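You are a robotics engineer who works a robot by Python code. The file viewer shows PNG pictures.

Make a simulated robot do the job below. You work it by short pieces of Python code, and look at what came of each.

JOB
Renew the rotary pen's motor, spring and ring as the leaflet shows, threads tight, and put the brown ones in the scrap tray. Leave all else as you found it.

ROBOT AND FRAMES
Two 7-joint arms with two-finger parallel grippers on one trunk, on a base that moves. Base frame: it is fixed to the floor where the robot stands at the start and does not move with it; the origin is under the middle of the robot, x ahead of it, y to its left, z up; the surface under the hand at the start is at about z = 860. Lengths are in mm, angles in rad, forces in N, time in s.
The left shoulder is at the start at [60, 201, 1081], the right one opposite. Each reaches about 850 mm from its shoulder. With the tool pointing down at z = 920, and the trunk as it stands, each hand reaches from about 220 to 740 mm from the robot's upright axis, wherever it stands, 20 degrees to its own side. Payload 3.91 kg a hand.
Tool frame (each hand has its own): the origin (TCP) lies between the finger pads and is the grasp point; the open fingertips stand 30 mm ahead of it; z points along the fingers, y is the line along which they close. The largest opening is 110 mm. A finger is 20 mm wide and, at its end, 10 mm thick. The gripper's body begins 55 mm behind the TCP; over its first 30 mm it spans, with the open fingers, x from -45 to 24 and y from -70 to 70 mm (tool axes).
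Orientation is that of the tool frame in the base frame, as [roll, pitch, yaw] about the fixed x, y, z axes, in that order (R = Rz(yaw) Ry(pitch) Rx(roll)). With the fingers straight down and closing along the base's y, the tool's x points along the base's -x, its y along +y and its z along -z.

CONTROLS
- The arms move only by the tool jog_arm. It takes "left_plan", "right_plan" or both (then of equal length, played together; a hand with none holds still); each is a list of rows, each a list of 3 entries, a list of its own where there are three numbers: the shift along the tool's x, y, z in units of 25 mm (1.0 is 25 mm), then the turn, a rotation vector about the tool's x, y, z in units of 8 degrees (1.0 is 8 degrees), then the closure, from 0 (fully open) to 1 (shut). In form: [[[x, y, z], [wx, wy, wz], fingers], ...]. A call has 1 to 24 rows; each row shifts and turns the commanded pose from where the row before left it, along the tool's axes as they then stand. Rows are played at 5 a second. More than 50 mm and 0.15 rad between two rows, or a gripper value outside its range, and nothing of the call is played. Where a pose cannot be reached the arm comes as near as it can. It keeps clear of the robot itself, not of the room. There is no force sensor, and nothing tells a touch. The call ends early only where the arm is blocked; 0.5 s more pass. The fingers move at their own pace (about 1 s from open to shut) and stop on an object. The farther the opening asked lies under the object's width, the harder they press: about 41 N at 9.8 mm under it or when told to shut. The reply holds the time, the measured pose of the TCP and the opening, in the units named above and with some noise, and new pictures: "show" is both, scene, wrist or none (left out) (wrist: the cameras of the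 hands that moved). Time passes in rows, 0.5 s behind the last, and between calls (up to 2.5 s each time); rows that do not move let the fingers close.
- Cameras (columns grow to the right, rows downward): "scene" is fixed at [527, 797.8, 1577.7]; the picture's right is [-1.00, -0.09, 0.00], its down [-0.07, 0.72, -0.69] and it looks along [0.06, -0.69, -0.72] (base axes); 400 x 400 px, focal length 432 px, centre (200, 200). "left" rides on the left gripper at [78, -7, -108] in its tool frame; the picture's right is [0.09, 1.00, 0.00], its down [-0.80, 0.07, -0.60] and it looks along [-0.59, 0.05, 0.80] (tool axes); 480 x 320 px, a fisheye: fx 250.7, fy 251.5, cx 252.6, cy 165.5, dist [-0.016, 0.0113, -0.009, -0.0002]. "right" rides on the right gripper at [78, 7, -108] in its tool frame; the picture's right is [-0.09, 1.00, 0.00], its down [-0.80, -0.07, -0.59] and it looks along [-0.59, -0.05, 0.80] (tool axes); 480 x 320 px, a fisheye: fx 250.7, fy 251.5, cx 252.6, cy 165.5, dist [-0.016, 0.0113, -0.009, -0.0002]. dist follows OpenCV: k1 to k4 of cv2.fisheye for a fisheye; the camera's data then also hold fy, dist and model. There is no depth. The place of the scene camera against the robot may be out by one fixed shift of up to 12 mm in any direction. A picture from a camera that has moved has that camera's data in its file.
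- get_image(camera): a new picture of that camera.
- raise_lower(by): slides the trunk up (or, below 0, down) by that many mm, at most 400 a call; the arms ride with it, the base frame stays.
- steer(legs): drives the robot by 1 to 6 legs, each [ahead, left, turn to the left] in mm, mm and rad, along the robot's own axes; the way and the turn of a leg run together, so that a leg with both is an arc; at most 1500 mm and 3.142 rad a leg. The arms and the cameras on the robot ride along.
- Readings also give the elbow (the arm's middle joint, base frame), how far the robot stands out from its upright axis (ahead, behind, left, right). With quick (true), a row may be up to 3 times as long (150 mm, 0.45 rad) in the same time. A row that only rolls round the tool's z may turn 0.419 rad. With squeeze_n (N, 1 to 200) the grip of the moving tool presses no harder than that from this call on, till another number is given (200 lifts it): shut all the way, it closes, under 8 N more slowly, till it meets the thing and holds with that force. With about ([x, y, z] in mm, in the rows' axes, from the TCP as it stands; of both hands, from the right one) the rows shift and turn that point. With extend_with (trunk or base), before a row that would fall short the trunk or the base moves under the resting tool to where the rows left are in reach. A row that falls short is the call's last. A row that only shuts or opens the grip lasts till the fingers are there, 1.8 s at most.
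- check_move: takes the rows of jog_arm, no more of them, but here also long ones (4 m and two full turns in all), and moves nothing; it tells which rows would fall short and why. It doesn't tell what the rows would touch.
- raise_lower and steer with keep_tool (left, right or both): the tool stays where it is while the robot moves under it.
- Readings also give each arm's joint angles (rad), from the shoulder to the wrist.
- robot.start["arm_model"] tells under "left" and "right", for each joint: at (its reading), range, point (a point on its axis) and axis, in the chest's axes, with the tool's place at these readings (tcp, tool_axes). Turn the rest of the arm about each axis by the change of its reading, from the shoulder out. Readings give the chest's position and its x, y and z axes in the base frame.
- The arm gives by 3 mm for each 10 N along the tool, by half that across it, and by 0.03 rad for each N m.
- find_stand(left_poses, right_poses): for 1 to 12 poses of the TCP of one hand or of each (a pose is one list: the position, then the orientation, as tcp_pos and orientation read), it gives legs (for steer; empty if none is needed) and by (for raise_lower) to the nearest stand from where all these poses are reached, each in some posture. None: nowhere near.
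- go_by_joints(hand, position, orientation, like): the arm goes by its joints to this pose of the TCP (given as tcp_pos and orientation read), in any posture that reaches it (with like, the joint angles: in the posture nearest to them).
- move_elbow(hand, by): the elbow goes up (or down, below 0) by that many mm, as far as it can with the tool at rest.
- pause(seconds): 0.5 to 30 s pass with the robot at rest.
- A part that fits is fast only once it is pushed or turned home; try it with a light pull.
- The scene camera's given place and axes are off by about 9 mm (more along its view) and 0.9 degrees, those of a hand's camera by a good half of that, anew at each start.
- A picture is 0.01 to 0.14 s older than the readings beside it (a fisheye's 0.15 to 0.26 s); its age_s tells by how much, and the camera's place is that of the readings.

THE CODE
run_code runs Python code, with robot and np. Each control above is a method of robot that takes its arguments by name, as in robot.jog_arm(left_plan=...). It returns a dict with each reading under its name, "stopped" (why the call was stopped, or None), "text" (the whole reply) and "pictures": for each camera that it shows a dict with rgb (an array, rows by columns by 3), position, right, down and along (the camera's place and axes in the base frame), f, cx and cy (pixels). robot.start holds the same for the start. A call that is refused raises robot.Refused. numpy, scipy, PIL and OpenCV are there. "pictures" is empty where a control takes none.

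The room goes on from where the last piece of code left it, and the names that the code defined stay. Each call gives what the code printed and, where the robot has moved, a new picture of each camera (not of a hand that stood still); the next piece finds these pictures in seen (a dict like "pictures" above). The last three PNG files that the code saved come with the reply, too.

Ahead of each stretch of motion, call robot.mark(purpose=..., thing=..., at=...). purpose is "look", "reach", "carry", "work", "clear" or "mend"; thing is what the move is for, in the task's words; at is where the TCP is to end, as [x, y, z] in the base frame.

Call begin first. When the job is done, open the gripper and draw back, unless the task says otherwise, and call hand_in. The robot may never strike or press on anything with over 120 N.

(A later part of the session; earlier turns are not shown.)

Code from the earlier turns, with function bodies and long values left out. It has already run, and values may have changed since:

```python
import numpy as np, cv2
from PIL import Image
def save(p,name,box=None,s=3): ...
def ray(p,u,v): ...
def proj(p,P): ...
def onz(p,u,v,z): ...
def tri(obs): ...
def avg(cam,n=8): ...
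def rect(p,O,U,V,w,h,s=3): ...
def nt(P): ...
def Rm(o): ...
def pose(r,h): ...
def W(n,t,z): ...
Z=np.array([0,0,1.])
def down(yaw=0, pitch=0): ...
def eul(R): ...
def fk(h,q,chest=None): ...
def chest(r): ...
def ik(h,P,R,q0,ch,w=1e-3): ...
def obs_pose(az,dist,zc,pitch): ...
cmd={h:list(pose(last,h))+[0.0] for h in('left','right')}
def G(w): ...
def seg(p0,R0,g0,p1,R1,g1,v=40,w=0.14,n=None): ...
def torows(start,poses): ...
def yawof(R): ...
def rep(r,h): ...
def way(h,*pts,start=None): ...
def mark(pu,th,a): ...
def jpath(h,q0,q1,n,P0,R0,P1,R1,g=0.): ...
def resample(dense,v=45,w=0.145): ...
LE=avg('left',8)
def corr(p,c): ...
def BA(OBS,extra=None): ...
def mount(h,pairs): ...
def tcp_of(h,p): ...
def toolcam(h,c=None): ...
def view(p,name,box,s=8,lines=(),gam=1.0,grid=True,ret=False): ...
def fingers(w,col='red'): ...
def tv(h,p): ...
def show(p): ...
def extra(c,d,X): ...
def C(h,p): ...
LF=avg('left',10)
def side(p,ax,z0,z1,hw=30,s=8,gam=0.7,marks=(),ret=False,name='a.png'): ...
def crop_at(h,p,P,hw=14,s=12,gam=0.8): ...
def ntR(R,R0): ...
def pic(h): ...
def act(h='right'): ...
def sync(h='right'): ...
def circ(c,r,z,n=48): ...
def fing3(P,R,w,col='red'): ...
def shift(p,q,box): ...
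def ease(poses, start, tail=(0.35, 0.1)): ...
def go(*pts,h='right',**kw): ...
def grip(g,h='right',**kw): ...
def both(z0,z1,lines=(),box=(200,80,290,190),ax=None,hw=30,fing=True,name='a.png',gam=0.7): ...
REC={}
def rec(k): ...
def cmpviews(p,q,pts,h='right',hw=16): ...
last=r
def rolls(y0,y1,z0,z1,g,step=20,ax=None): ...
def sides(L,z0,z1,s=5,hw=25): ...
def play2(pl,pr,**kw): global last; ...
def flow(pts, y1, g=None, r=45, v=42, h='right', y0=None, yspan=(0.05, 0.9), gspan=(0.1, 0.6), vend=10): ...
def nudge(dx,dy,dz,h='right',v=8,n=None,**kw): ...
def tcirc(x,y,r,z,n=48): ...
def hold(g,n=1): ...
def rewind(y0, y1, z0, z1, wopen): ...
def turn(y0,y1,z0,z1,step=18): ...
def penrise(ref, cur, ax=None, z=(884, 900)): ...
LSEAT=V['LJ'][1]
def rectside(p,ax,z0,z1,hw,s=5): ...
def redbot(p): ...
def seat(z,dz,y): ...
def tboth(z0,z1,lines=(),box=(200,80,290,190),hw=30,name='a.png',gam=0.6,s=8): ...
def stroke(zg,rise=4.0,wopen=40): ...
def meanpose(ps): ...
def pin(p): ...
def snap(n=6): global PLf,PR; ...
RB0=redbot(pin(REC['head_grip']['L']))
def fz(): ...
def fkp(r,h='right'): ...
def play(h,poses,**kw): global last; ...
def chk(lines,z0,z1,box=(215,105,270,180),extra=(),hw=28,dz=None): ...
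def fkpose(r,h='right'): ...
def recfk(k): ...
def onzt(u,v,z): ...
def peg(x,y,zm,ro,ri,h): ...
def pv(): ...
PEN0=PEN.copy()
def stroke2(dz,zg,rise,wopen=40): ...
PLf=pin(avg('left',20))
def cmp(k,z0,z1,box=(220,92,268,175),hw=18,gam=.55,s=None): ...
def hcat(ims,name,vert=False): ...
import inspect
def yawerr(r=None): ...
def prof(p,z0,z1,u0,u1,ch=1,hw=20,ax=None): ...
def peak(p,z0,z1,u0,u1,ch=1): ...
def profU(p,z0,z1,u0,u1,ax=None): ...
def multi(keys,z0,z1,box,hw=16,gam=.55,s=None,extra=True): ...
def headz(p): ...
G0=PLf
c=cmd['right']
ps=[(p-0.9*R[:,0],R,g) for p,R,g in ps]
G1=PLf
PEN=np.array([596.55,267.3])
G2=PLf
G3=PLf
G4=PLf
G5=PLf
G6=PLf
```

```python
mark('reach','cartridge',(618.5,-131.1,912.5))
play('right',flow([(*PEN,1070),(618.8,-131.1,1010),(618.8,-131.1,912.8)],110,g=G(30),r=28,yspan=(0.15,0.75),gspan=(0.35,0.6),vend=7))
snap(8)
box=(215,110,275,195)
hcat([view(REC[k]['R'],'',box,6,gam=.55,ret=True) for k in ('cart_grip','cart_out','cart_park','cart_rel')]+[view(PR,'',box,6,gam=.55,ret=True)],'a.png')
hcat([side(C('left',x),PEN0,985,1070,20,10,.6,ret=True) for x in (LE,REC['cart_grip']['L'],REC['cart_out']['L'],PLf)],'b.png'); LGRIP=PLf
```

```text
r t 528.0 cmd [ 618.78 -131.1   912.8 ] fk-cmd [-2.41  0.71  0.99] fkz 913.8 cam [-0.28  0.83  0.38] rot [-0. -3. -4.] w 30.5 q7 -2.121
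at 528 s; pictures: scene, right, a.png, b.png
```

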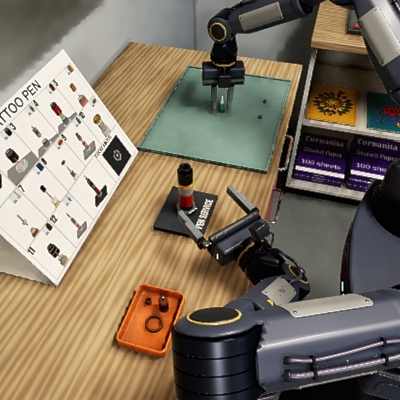

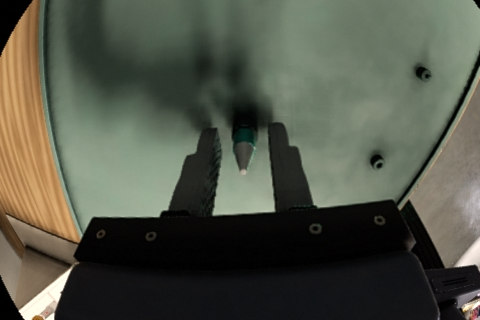

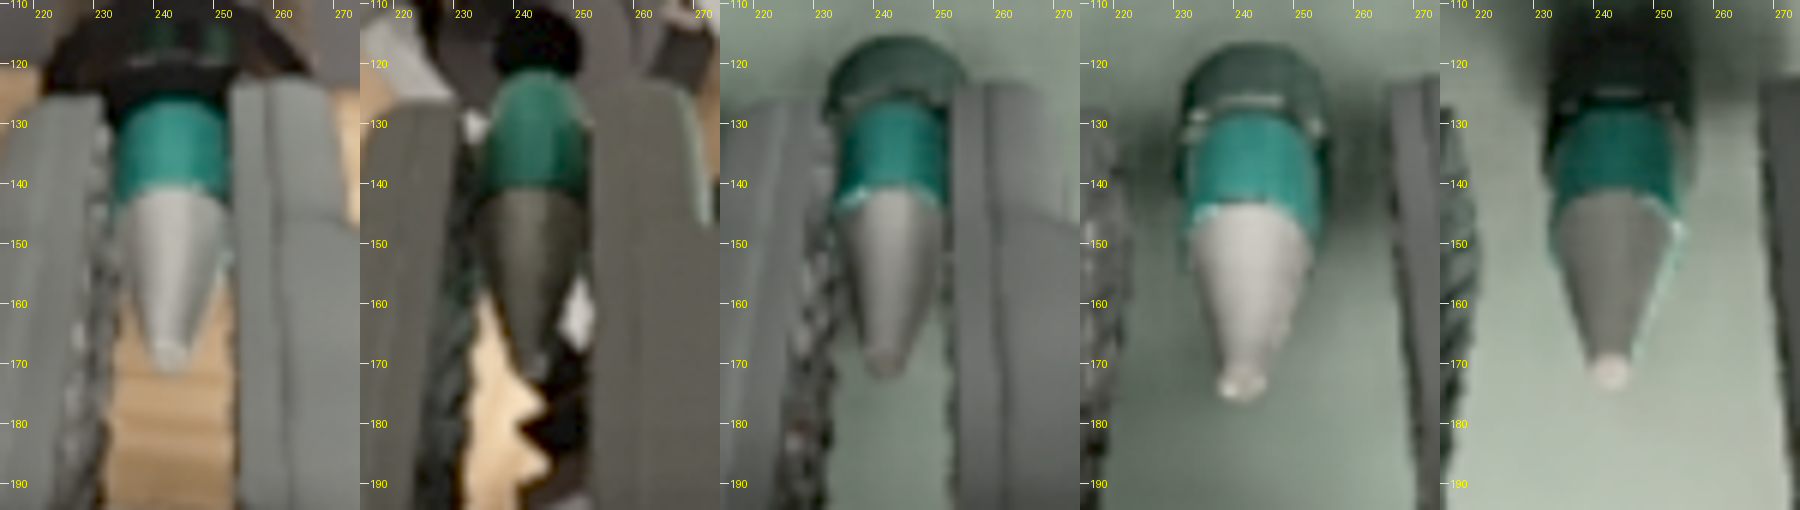

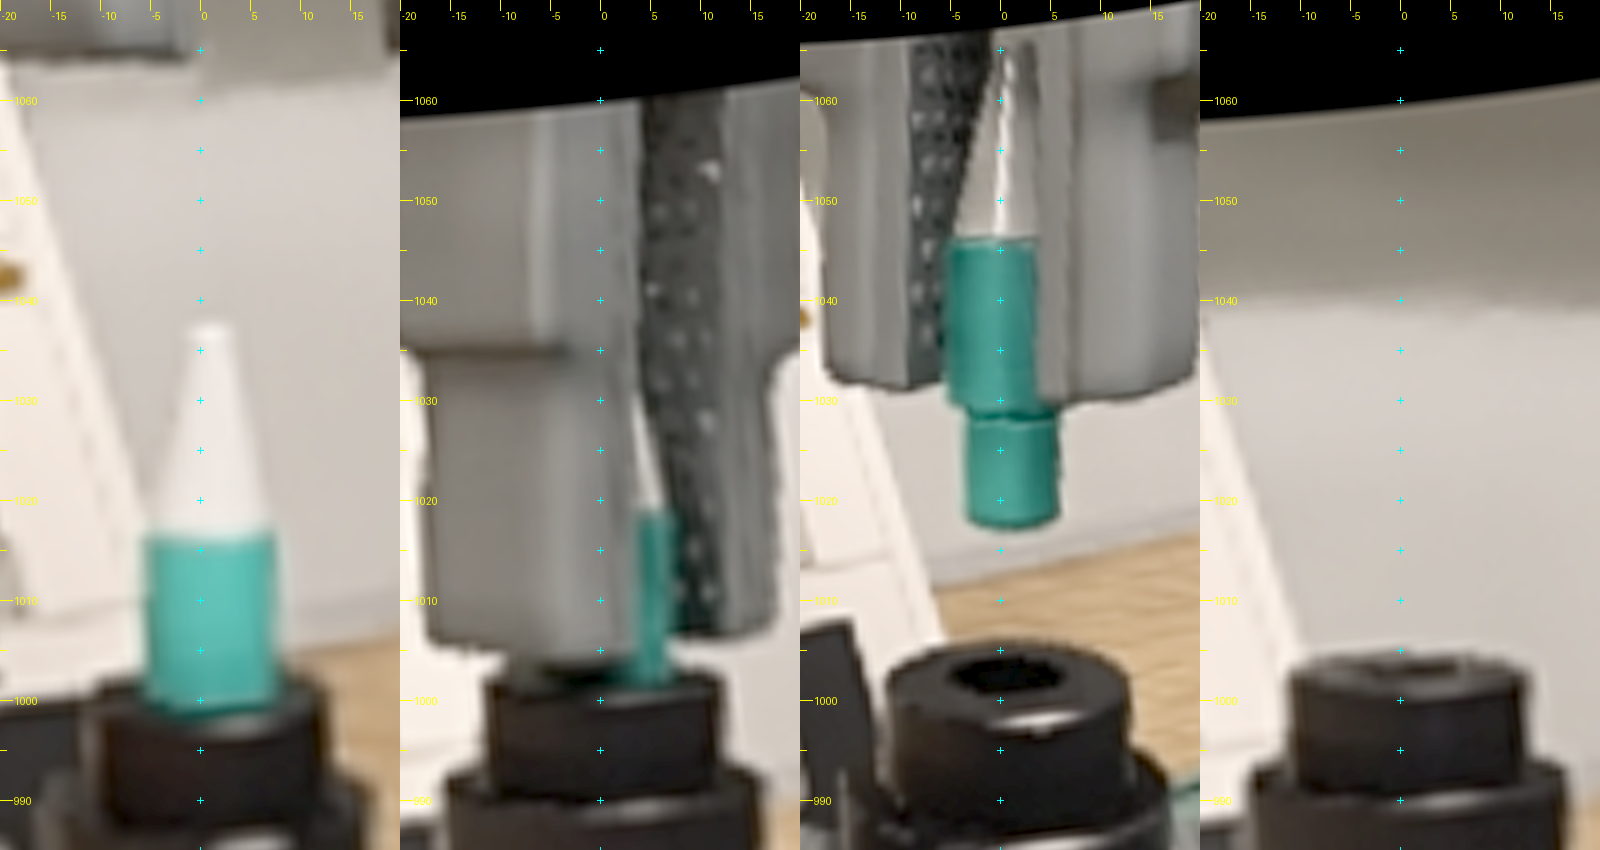

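```python
nudge(-0.3,0.5,0,n=1)
grip(1.0,squeeze_n=200)
c=nt(cmd['right'][0])
mark('carry','cartridge',(596.3,267.6,1034.5))
play('right',flow([(c[0],c[1],1050),(596.3,267.6,1096),(596.3,267.6,1052.5)],120,r=30,vend=6))
snap(8); rec('cart2_above'); multi(['cart_grip','cart_out'],985,1045,(220,100,268,180),hw=18)
```

```text
r t 528.5 cmd [ 618.19 -130.98  912.8 ] fk-cmd [-2.62  0.72  1.53] fkz 914.3 cam [ 0.06 -0.97  0.06] rot [ 0.2 -1.1 -3.7] w 30.5 q7 -2.121 
r t 529.5 cmd [ 618.19 -130.98  912.8 ] fk-cmd [-3.02  0.81  1.53] fkz 914.3 cam [-0.47 -0.86  0.14] rot [ 0.6  0.9 -3.7] w 12.1 q7 -2.121 
r t 533.9 cmd [ 596.28  267.59 1052.5 ] fk-cmd [-2.92  0.06  1.42] fkz 1053.9 cam [-1.65  0.78  0.6 ] rot [ 3.4 -4.1  1.5] w 12.1 q7 -1.436
at 534 s; pictures: scene, right, a.png, b.png
```

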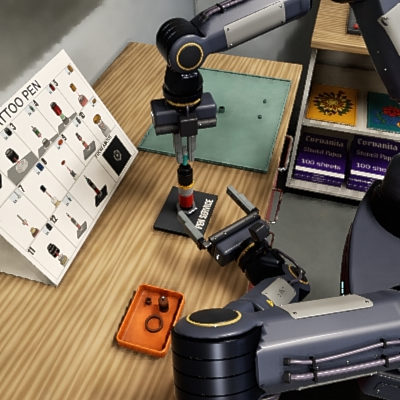

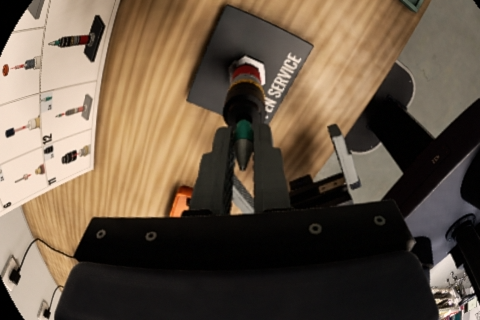

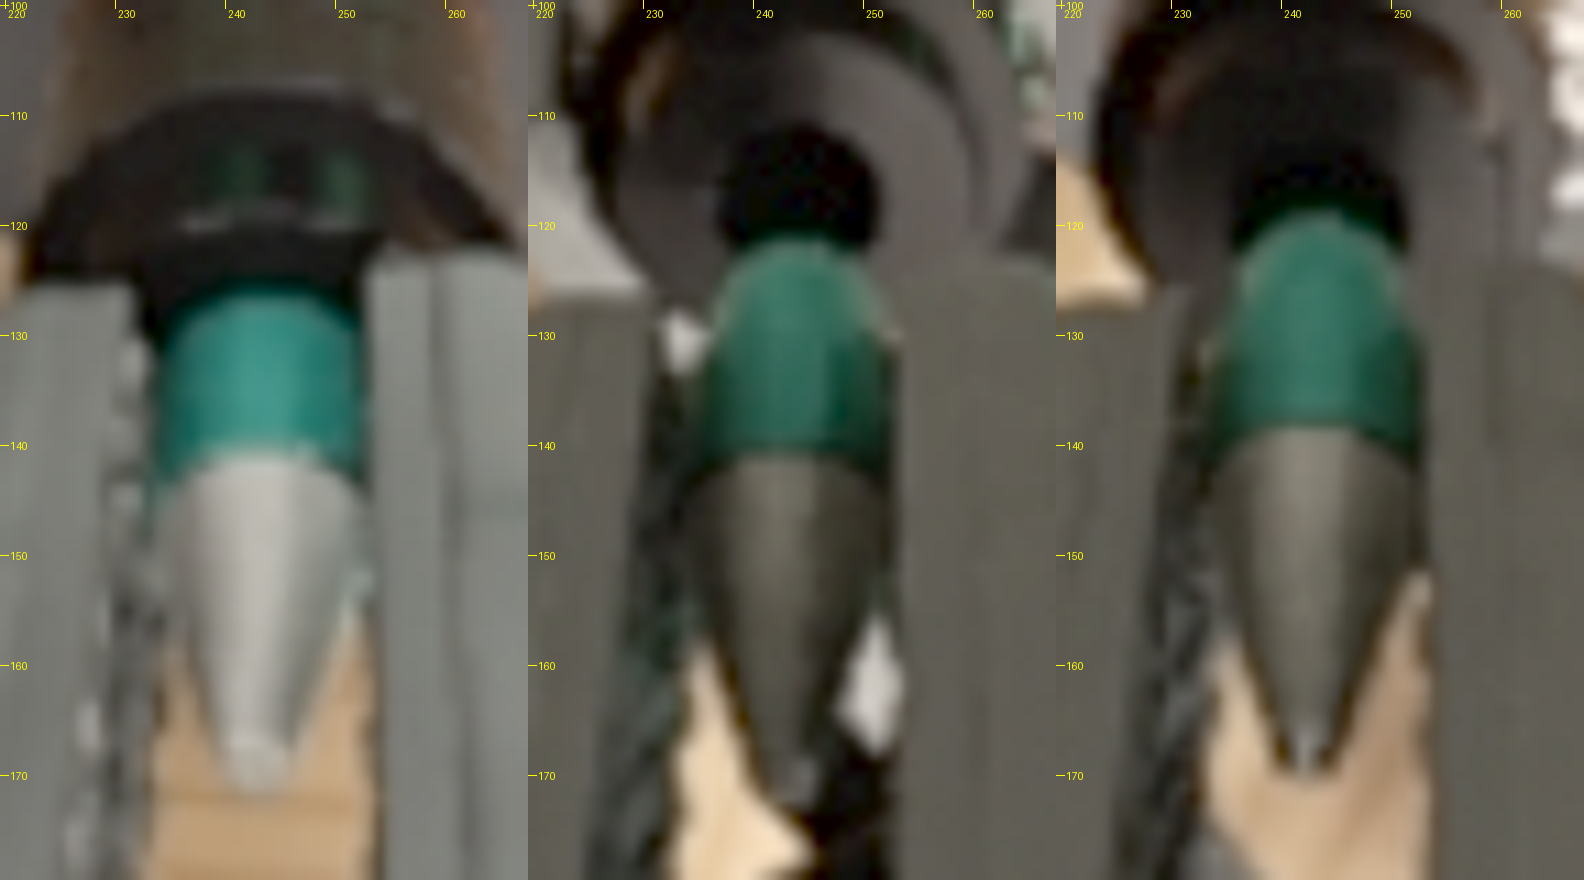

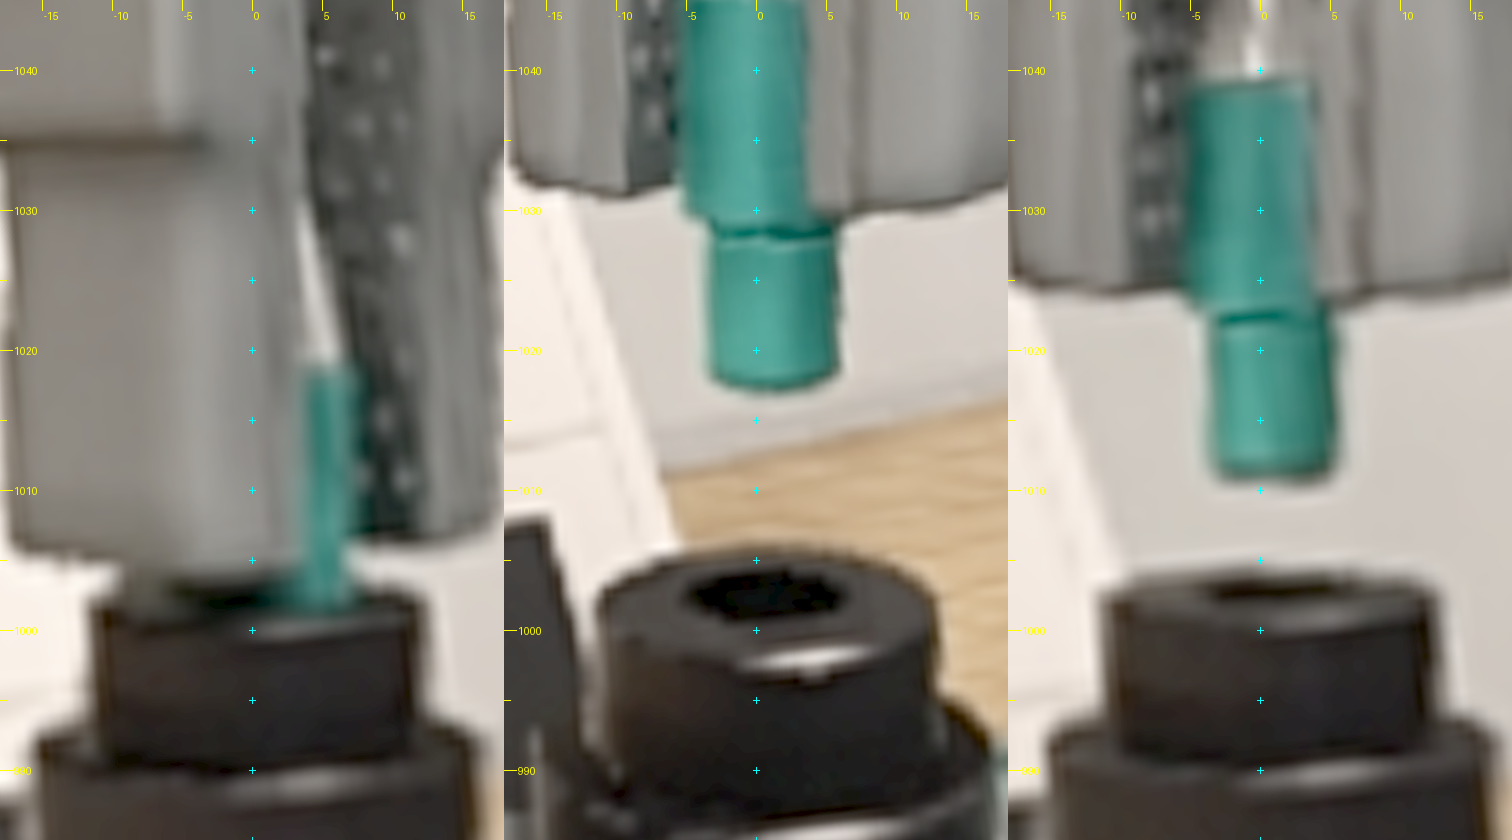

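```python
snap(16)
t=tv('right',PR)
print(onzt(243.5,118.6,43.5), onzt(243.4,112.6,51.6))
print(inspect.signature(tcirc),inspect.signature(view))
a=view(t,'',(218,95,270,150),16,gam=.35,ret=True)
b=view(t,'',(218,95,270,150),16,[(tcirc(2.6,-0.3,4.7,43.5),'yellow'),(tcirc(2.6,-0.3,5.75,51.6),'red'),(tcirc(2.6,-0.3,12,51.6),'red')],gam=.35,ret=True)
hcat([a,b],'a.png')
```

```text
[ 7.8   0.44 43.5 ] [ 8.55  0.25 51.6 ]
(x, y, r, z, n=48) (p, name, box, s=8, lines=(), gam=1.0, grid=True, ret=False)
at 534 s; pictures: a.png
```

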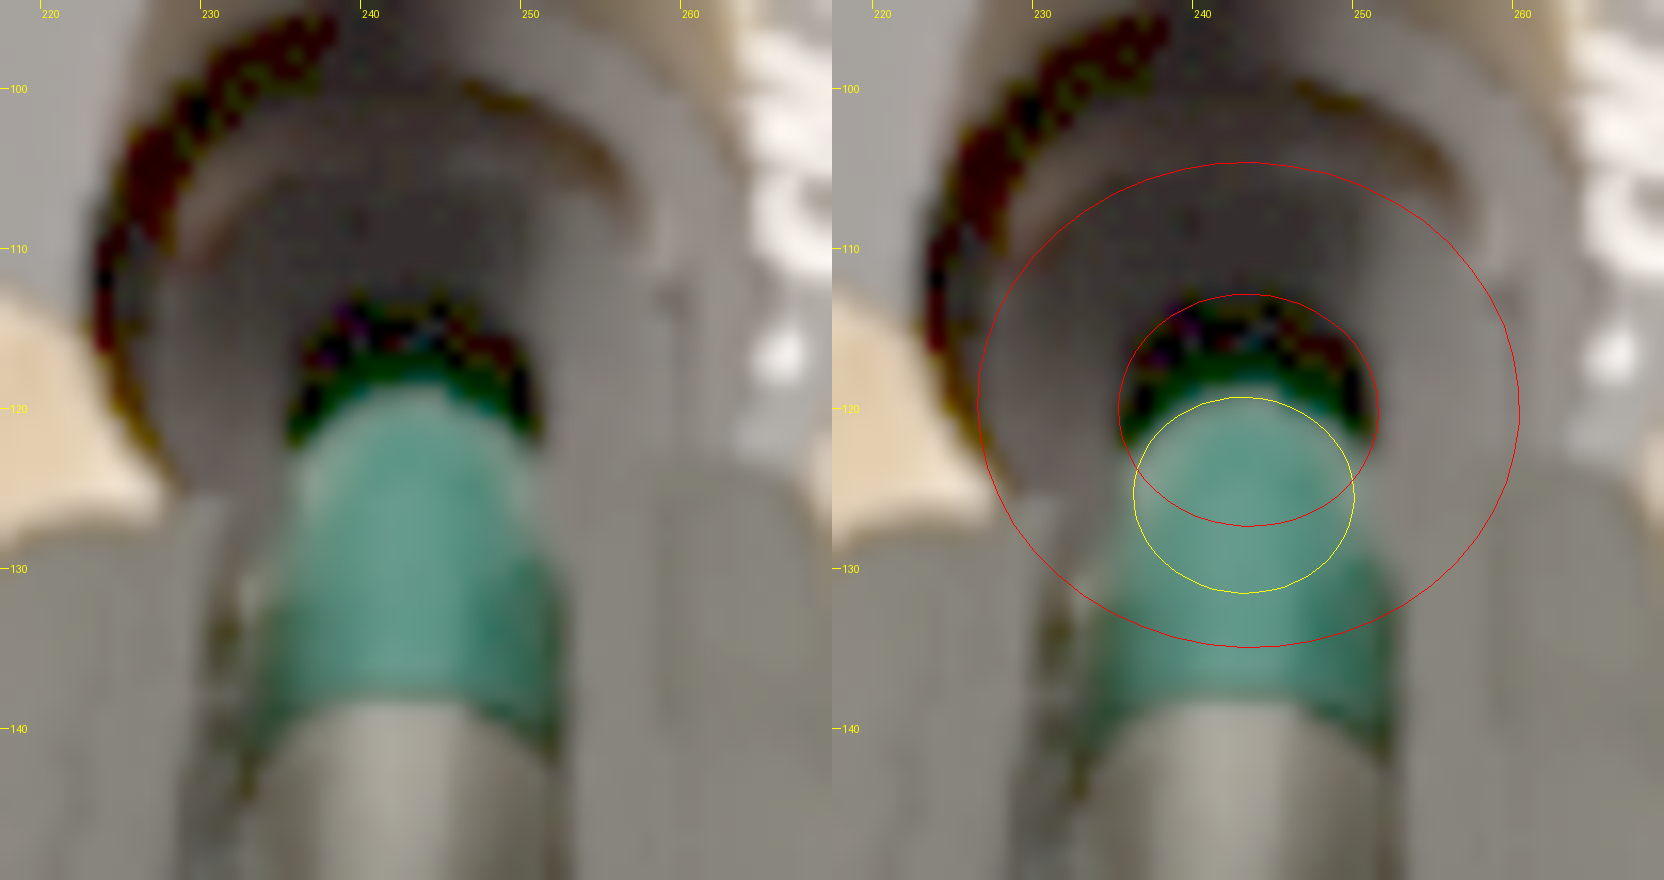

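```python
nudge(-0.2,0,-12,v=3)
snap(8); C0=PLf
print('fk-cmd z',fkp(last)[2]-nt(cmd['right'][0])[2])
hcat([side(C('left',x),PEN0,985,1045,18,14,.55,ret=True) for x in (REC['cart_grip']['L'],REC['cart2_above']['L'],PLf)],'a.png')
```

```text
r t 535.4 cmd [ 596.16  267.76 1040.5 ] fk-cmd [-3.07 -0.07  0.81] fkz 1041.3 cam [-1.12  0.76  0.23] rot [ 1.4 -3.3  3.2] w 12.1 q7 -1.431 
fk-cmd z 0.8148760661399592
at 535 s; pictures: scene, right, a.png
```

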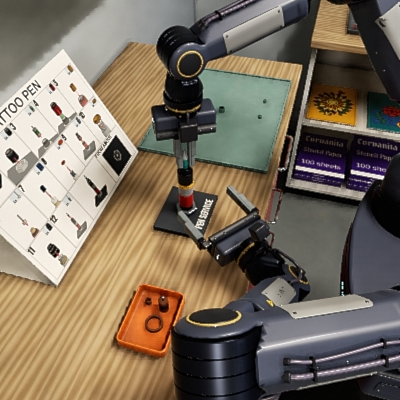

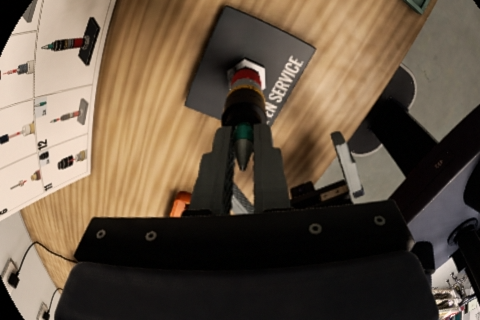

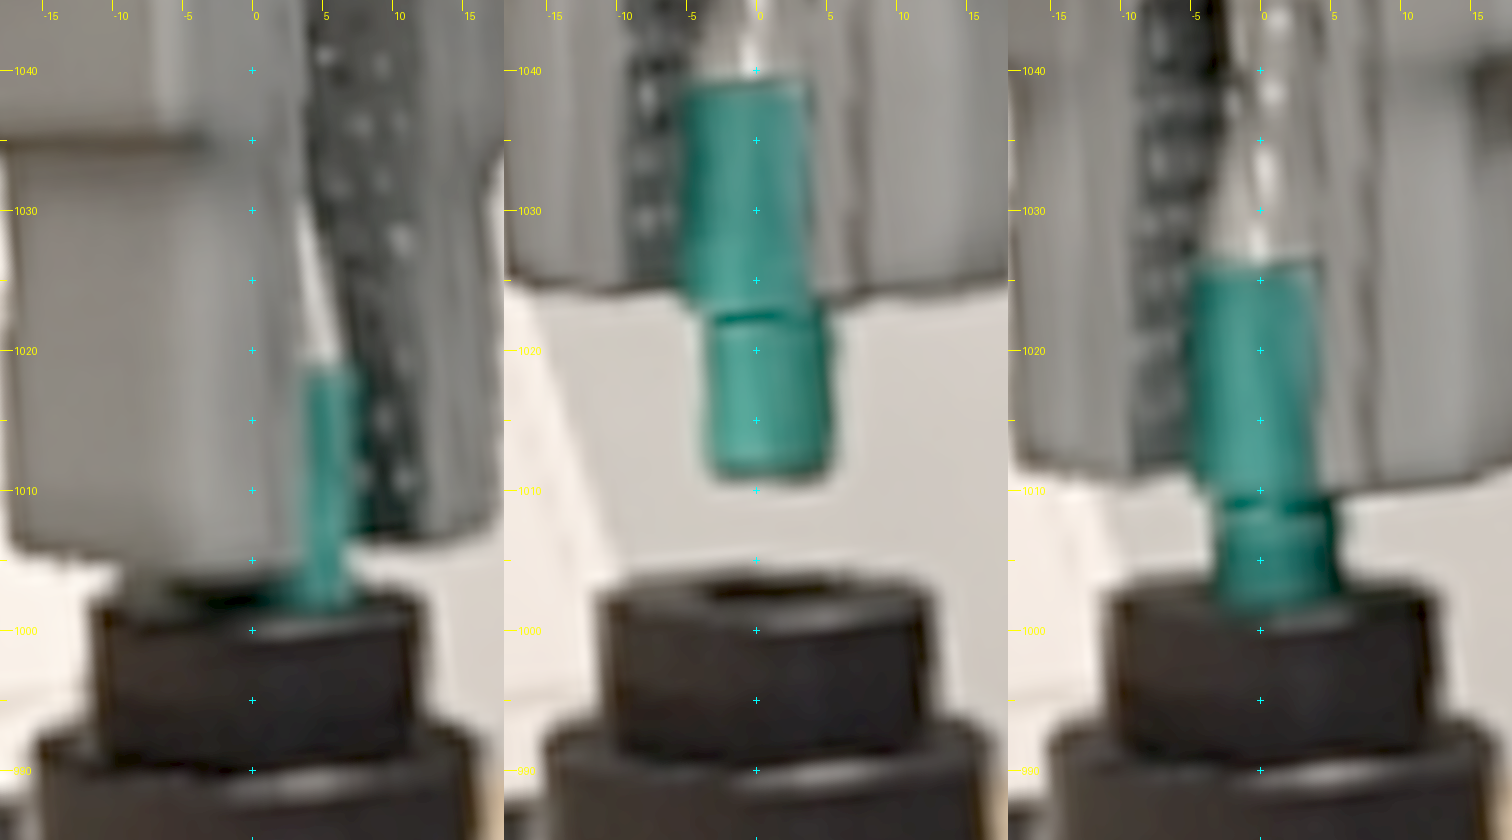

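```python
mark('work','cartridge',(596.2,267.8,1030))
nudge(0,0,-10.5,v=2.5)
snap(8); C1=PLf
hcat([side(C('left',x),PEN0,985,1045,18,14,.55,ret=True) for x in (REC['cart_grip']['L'],C0,PLf)],'a.png')
def tealtop(p,u0,u1):
    zs,r=prof(p,1010,1030,u0,u1,0); lo=np.median(r[zs<1015]); hi=r[zs>1022].mean(); i=np.where((r>(lo+hi)/2)&(zs>1015))[0][0]; return round(zs[i],2)
print(tealtop(C0,-1,2),tealtop(PLf,-1,2),tealtop(REC['cart_grip']['L'],4,5.5))
```

```text
r t 537.1 cmd [ 596.14  267.75 1030.  ] fk-cmd [-2.07  0.24  5.15] fkz 1035.2 cam [-0.66  0.2   4.22] rot [ 2.1 -3.2  3.3] w 12.1 q7 -1.429 
1025.8 1019.7 1018.6
at 537 s; pictures: scene, right, a.png
```

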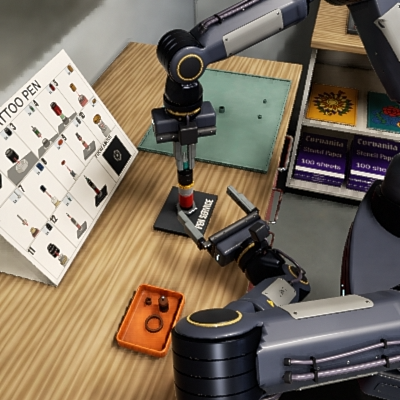

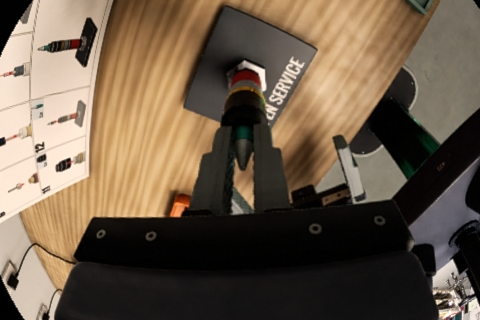

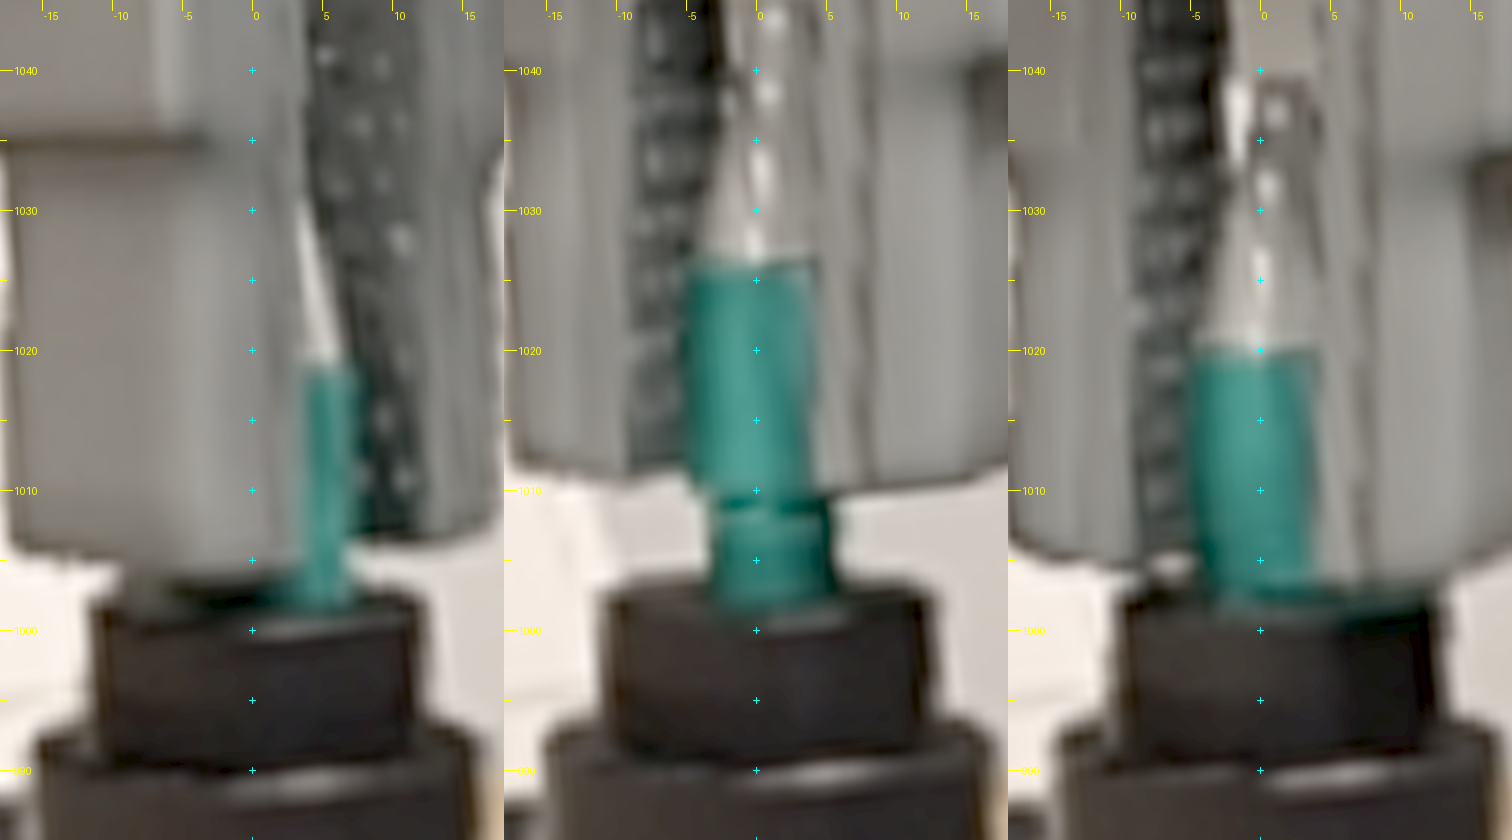

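```python
c=cmd['right']; OFF=2.4; PEN=nt(c[0]+OFF*c[1][:,0])[:2]; print(PEN)
mark('work','cartridge',(*PEN,1031))
ps=turn(120,-60,1031.2,1030.8,step=14)
ps=[(p-OFF*R[:,0],R,g) for p,R,g in ps]
play('right',ps)
snap(8); C2=PLf
hcat([side(C('left',x),PEN0,985,1045,18,14,.55,ret=True) for x in (REC['cart_grip']['L'],C1,PLf)],'a.png')
print(tealtop(PLf,-1,2),peak(PLf,987,995,5,9),peak(REC['cart_grip']['L'],987,995,5,9))
```

```text
[597.34 265.67]
r t 540.5 cmd [ 598.52  263.58 1030.8 ] fk-cmd [-2.65 -0.32  3.72] fkz 1034.5 cam [-0.41  0.93  3.04] rot [ 7.1 -3.6  0.4] w 12.1 q7 1.389 
1018.9 989.77 989.24
at 540 s; pictures: scene, right, a.png
```

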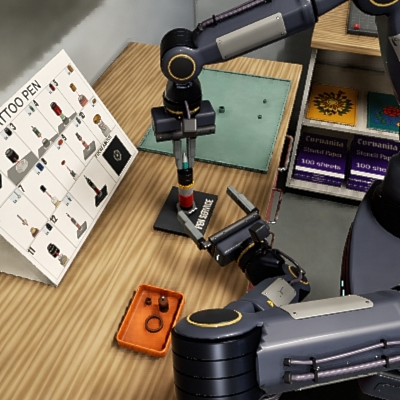

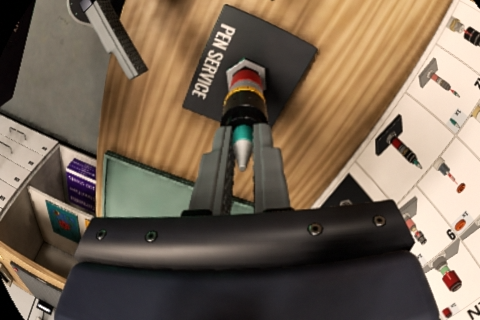

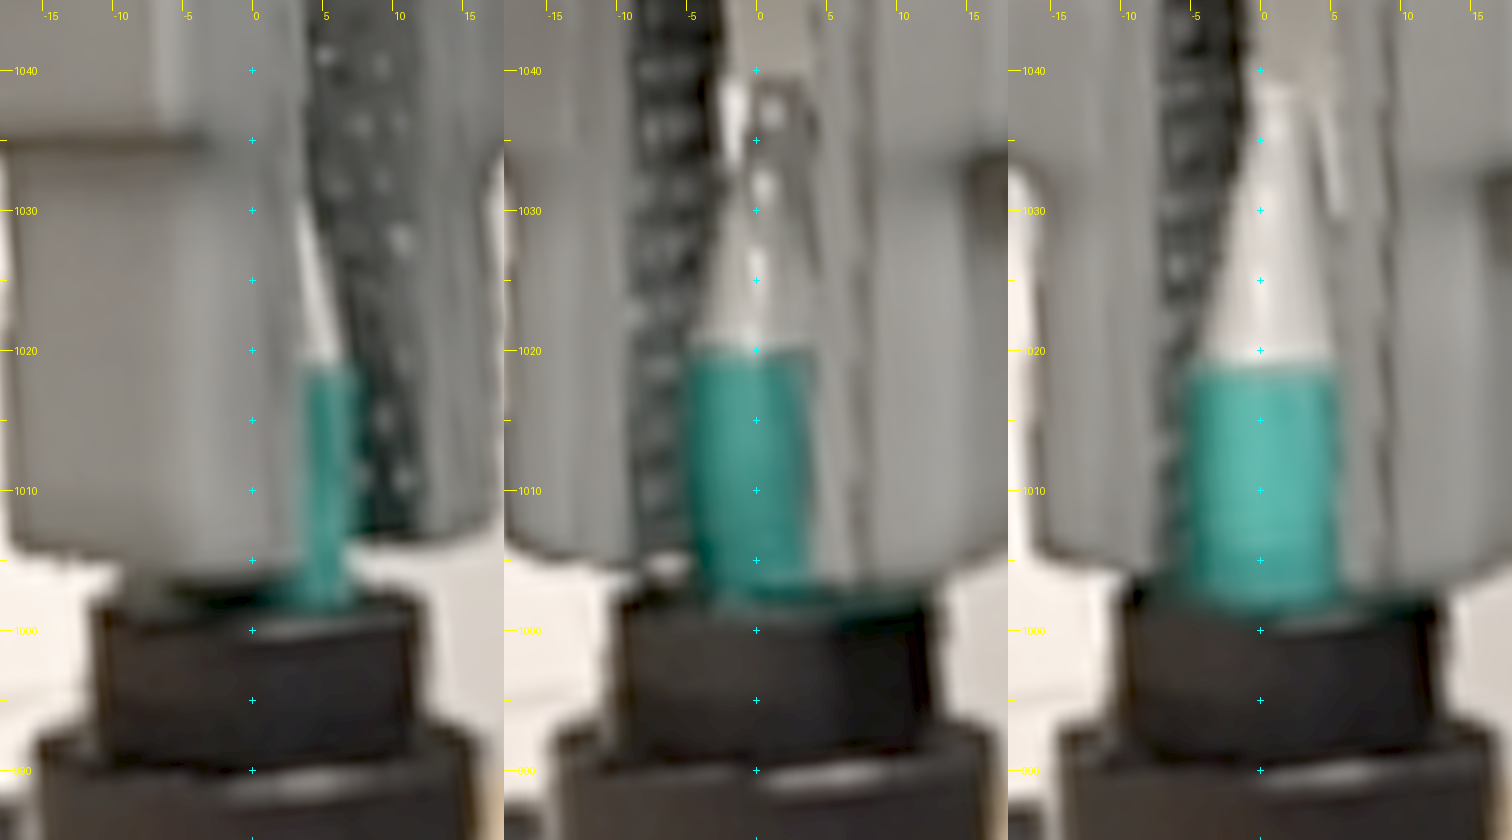

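```python
ps=turn(-60,-145,1030.8,1031.5,step=14)
ps=[(p-OFF*R[:,0],R,g) for p,R,g in ps]
play('right',ps)
snap(8); C3=PLf; R3=PR
nudge(0,0,5.5,v=2.5)
snap(8); C4=PLf
for x in (C2,C3,C4): print(peak(x,987,996,5,9),peak(x,971,980,3,8),round(redbot(x)-RB0,2))
hcat([side(C('left',x),PEN0,875,1045,22,5,.55,ret=True) for x in (C2,C3,C4)]+[side(C('left',x),PEN0,985,1045,14,14,.55,ret=True) for x in (C3,C4)],'a.png')
```

```text
r t 542.4 cmd [ 595.36  264.28 1031.5 ] fk-cmd [-2.76 -0.33  2.42] fkz 1033.9 cam [-1.86 -0.28  3.09] rot [ 2.5 -2.1  4.1] w 11.9 q7 2.684 
r t 543.5 cmd [ 595.34  264.28 1037.  ] fk-cmd [-3.33 -0.    1.08] fkz 1038.1 cam [-0.68  0.98 -0.8 ] rot [ 1.9 -1.6  5.3] w 11.7 q7 2.686 
989.77 974.14 -0.5
989.74 974.13 -0.48
992.96 977.83 2.7
at 544 s; pictures: scene, right, a.png
```

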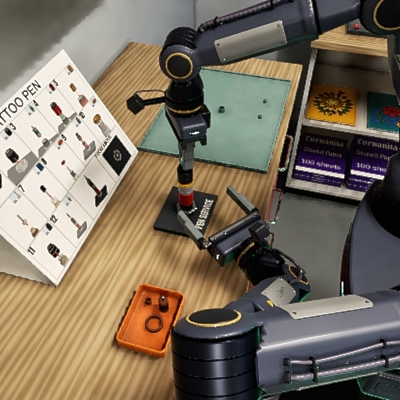

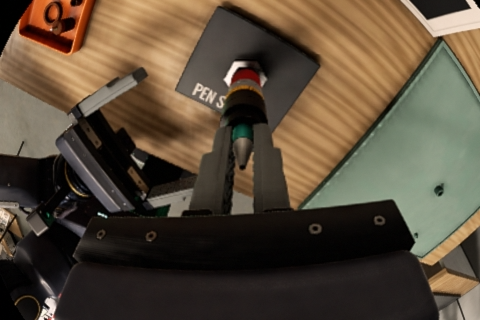

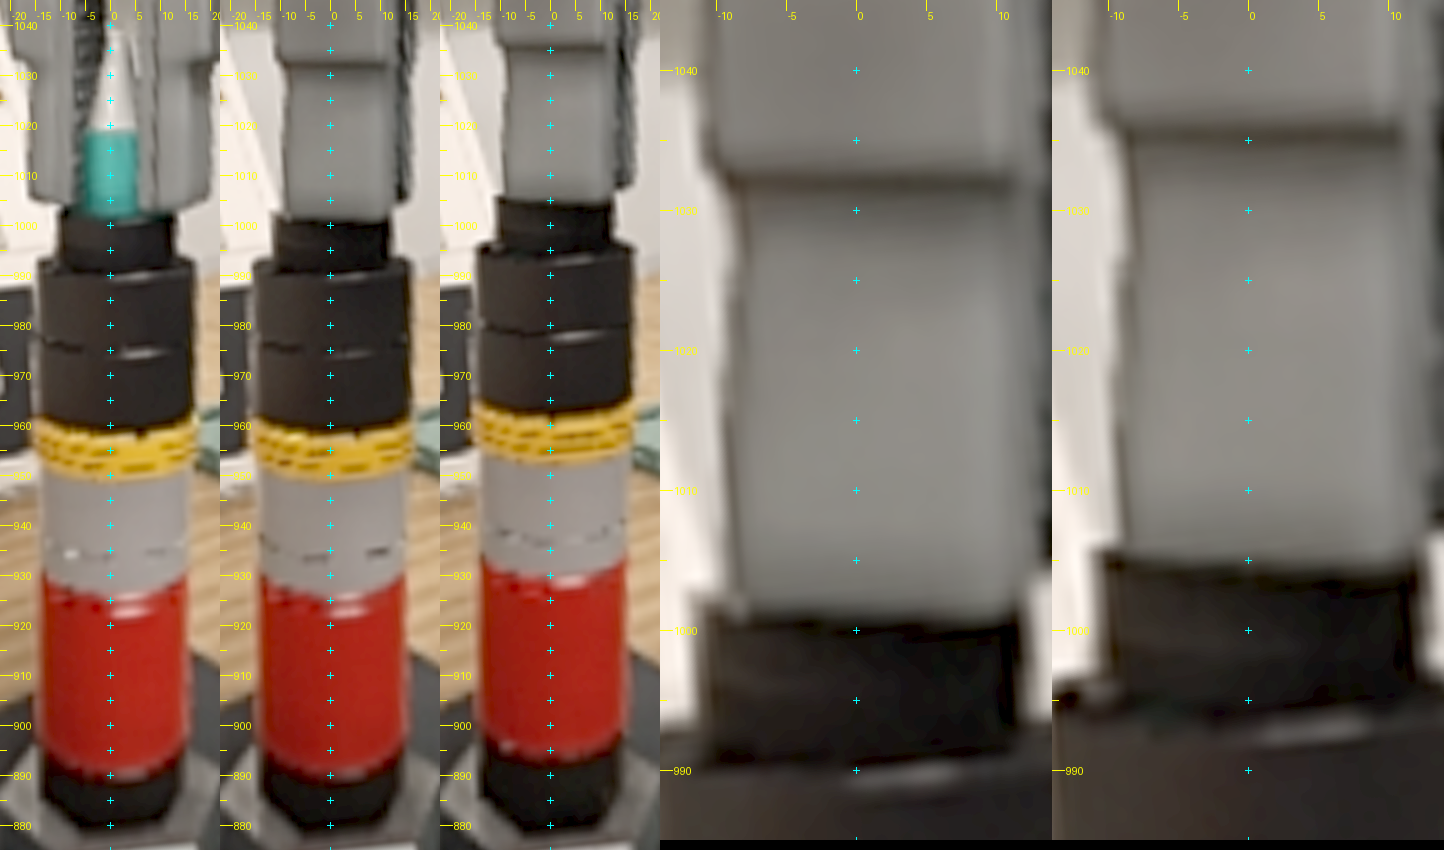

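```python
mark('work','rotary pen',(595.3,264.3,1031.5))
nudge(0,0,-5.5,v=2.5)
snap(6); print(peak(PLf,987,996,5,9),round(redbot(PLf)-RB0,2))
c=nt(cmd['right'][0])
mark('clear','rotary pen',(c[0],c[1],1090))
play('right',[(cmd['right'][0]+0.8*Z,cmd['right'][1],G(50))])
snap(8); C5=PLf
print(peak(PLf,987,996,5,9),round(redbot(PLf)-RB0,2))
hcat([side(C('left',x),PEN0,870,1045,24,5,.55,ret=True) for x in (LSEAT,C5)]+[view(PR,'',(205,90,285,190),8,gam=.55,ret=True)],'a.png')
print(robot.start['right_tcp_pos'],robot.start['left_tcp_pos'],robot.start['right_orientation'],robot.start['left_orientation'])
print(nt(cmd['left'][0]),cmd['left'][2])
```

```text
r t 544.6 cmd [ 595.32  264.27 1031.5 ] fk-cmd [-2.59 -1.11  2.39] fkz 1033.9 cam [-0.73  0.41  0.68] rot [ 2.4 -0.4  3.5] w 11.7 q7 2.683 
989.65 -0.29
r t 545.6 cmd [ 595.32  264.27 1032.3 ] fk-cmd [-2.27 -1.55  1.48] fkz 1033.8 cam [-0.32 -1.09  0.65] rot [ 0.1  0.3 -5.3] w 49.5 q7 2.691 
989.7 -0.53
[430.0, -117.2, 1214.2] [441.4, 262.7, 1195.6] [-3.141, 0.0, -3.141] [3.14, -0.002, 3.14]
[521.17 324.65 954.72] 0.0
at 546 s; pictures: scene, right, a.png
```

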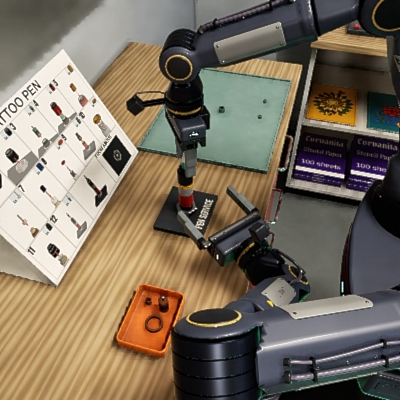

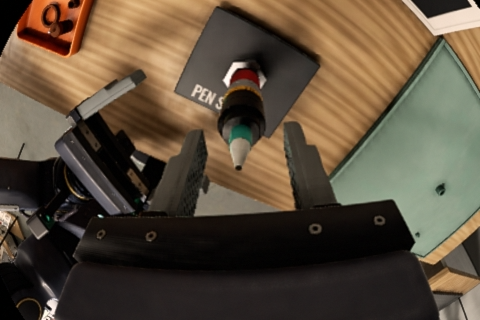

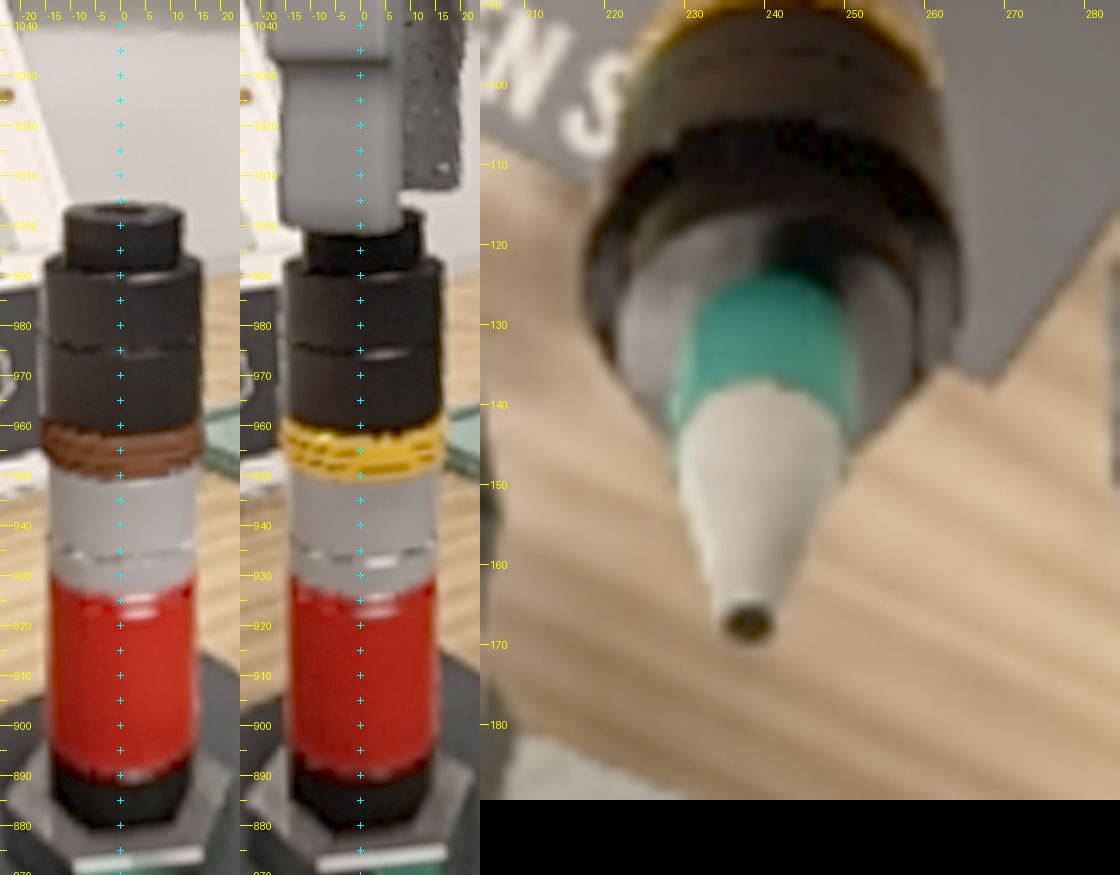

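```python
c=nt(cmd['right'][0])
mark('clear','rotary pen',(560,150,1140))
play('right',flow([(c[0],c[1],1120),(560,150,1140)],-145,g=0.0,r=35,gspan=(0.4,0.6),vend=12))
snap(12); LEND=PLf
print('teal',tealtop(PLf,-1,2),tealtop(PLf,4,5.5),'shoulder',peak(PLf,987,996,5,9),'| old',tealtop(REC['cart_grip']['L'],4,5.5),peak(REC['cart_grip']['L'],987,996,5,9))
hcat([side(C('left',x),PEN0,870,1045,24,5,.6,ret=True) for x in (LF,LSEAT,LEND)]+[side(C('left',x),PEN0,985,1045,14,14,.55,ret=True) for x in (LF,LEND)],'a.png')
Image.fromarray(PLf['rgb'].astype(np.uint8)).resize((1440,960),Image.BICUBIC).save('b.png')
```

```text
r t 547.7 cmd [ 559.98  150.   1140.  ] fk-cmd [-2.47 -1.24  1.01] fkz 1141.0 cam [-1.29 -0.38  0.35] rot [ 3.  -4.3  2.6] w 110.0 q7 2.557 
teal 1019.0 1018.8 shoulder 989.89 | old 1018.6 989.24
at 548 s; pictures: scene, right, a.png, b.png
```

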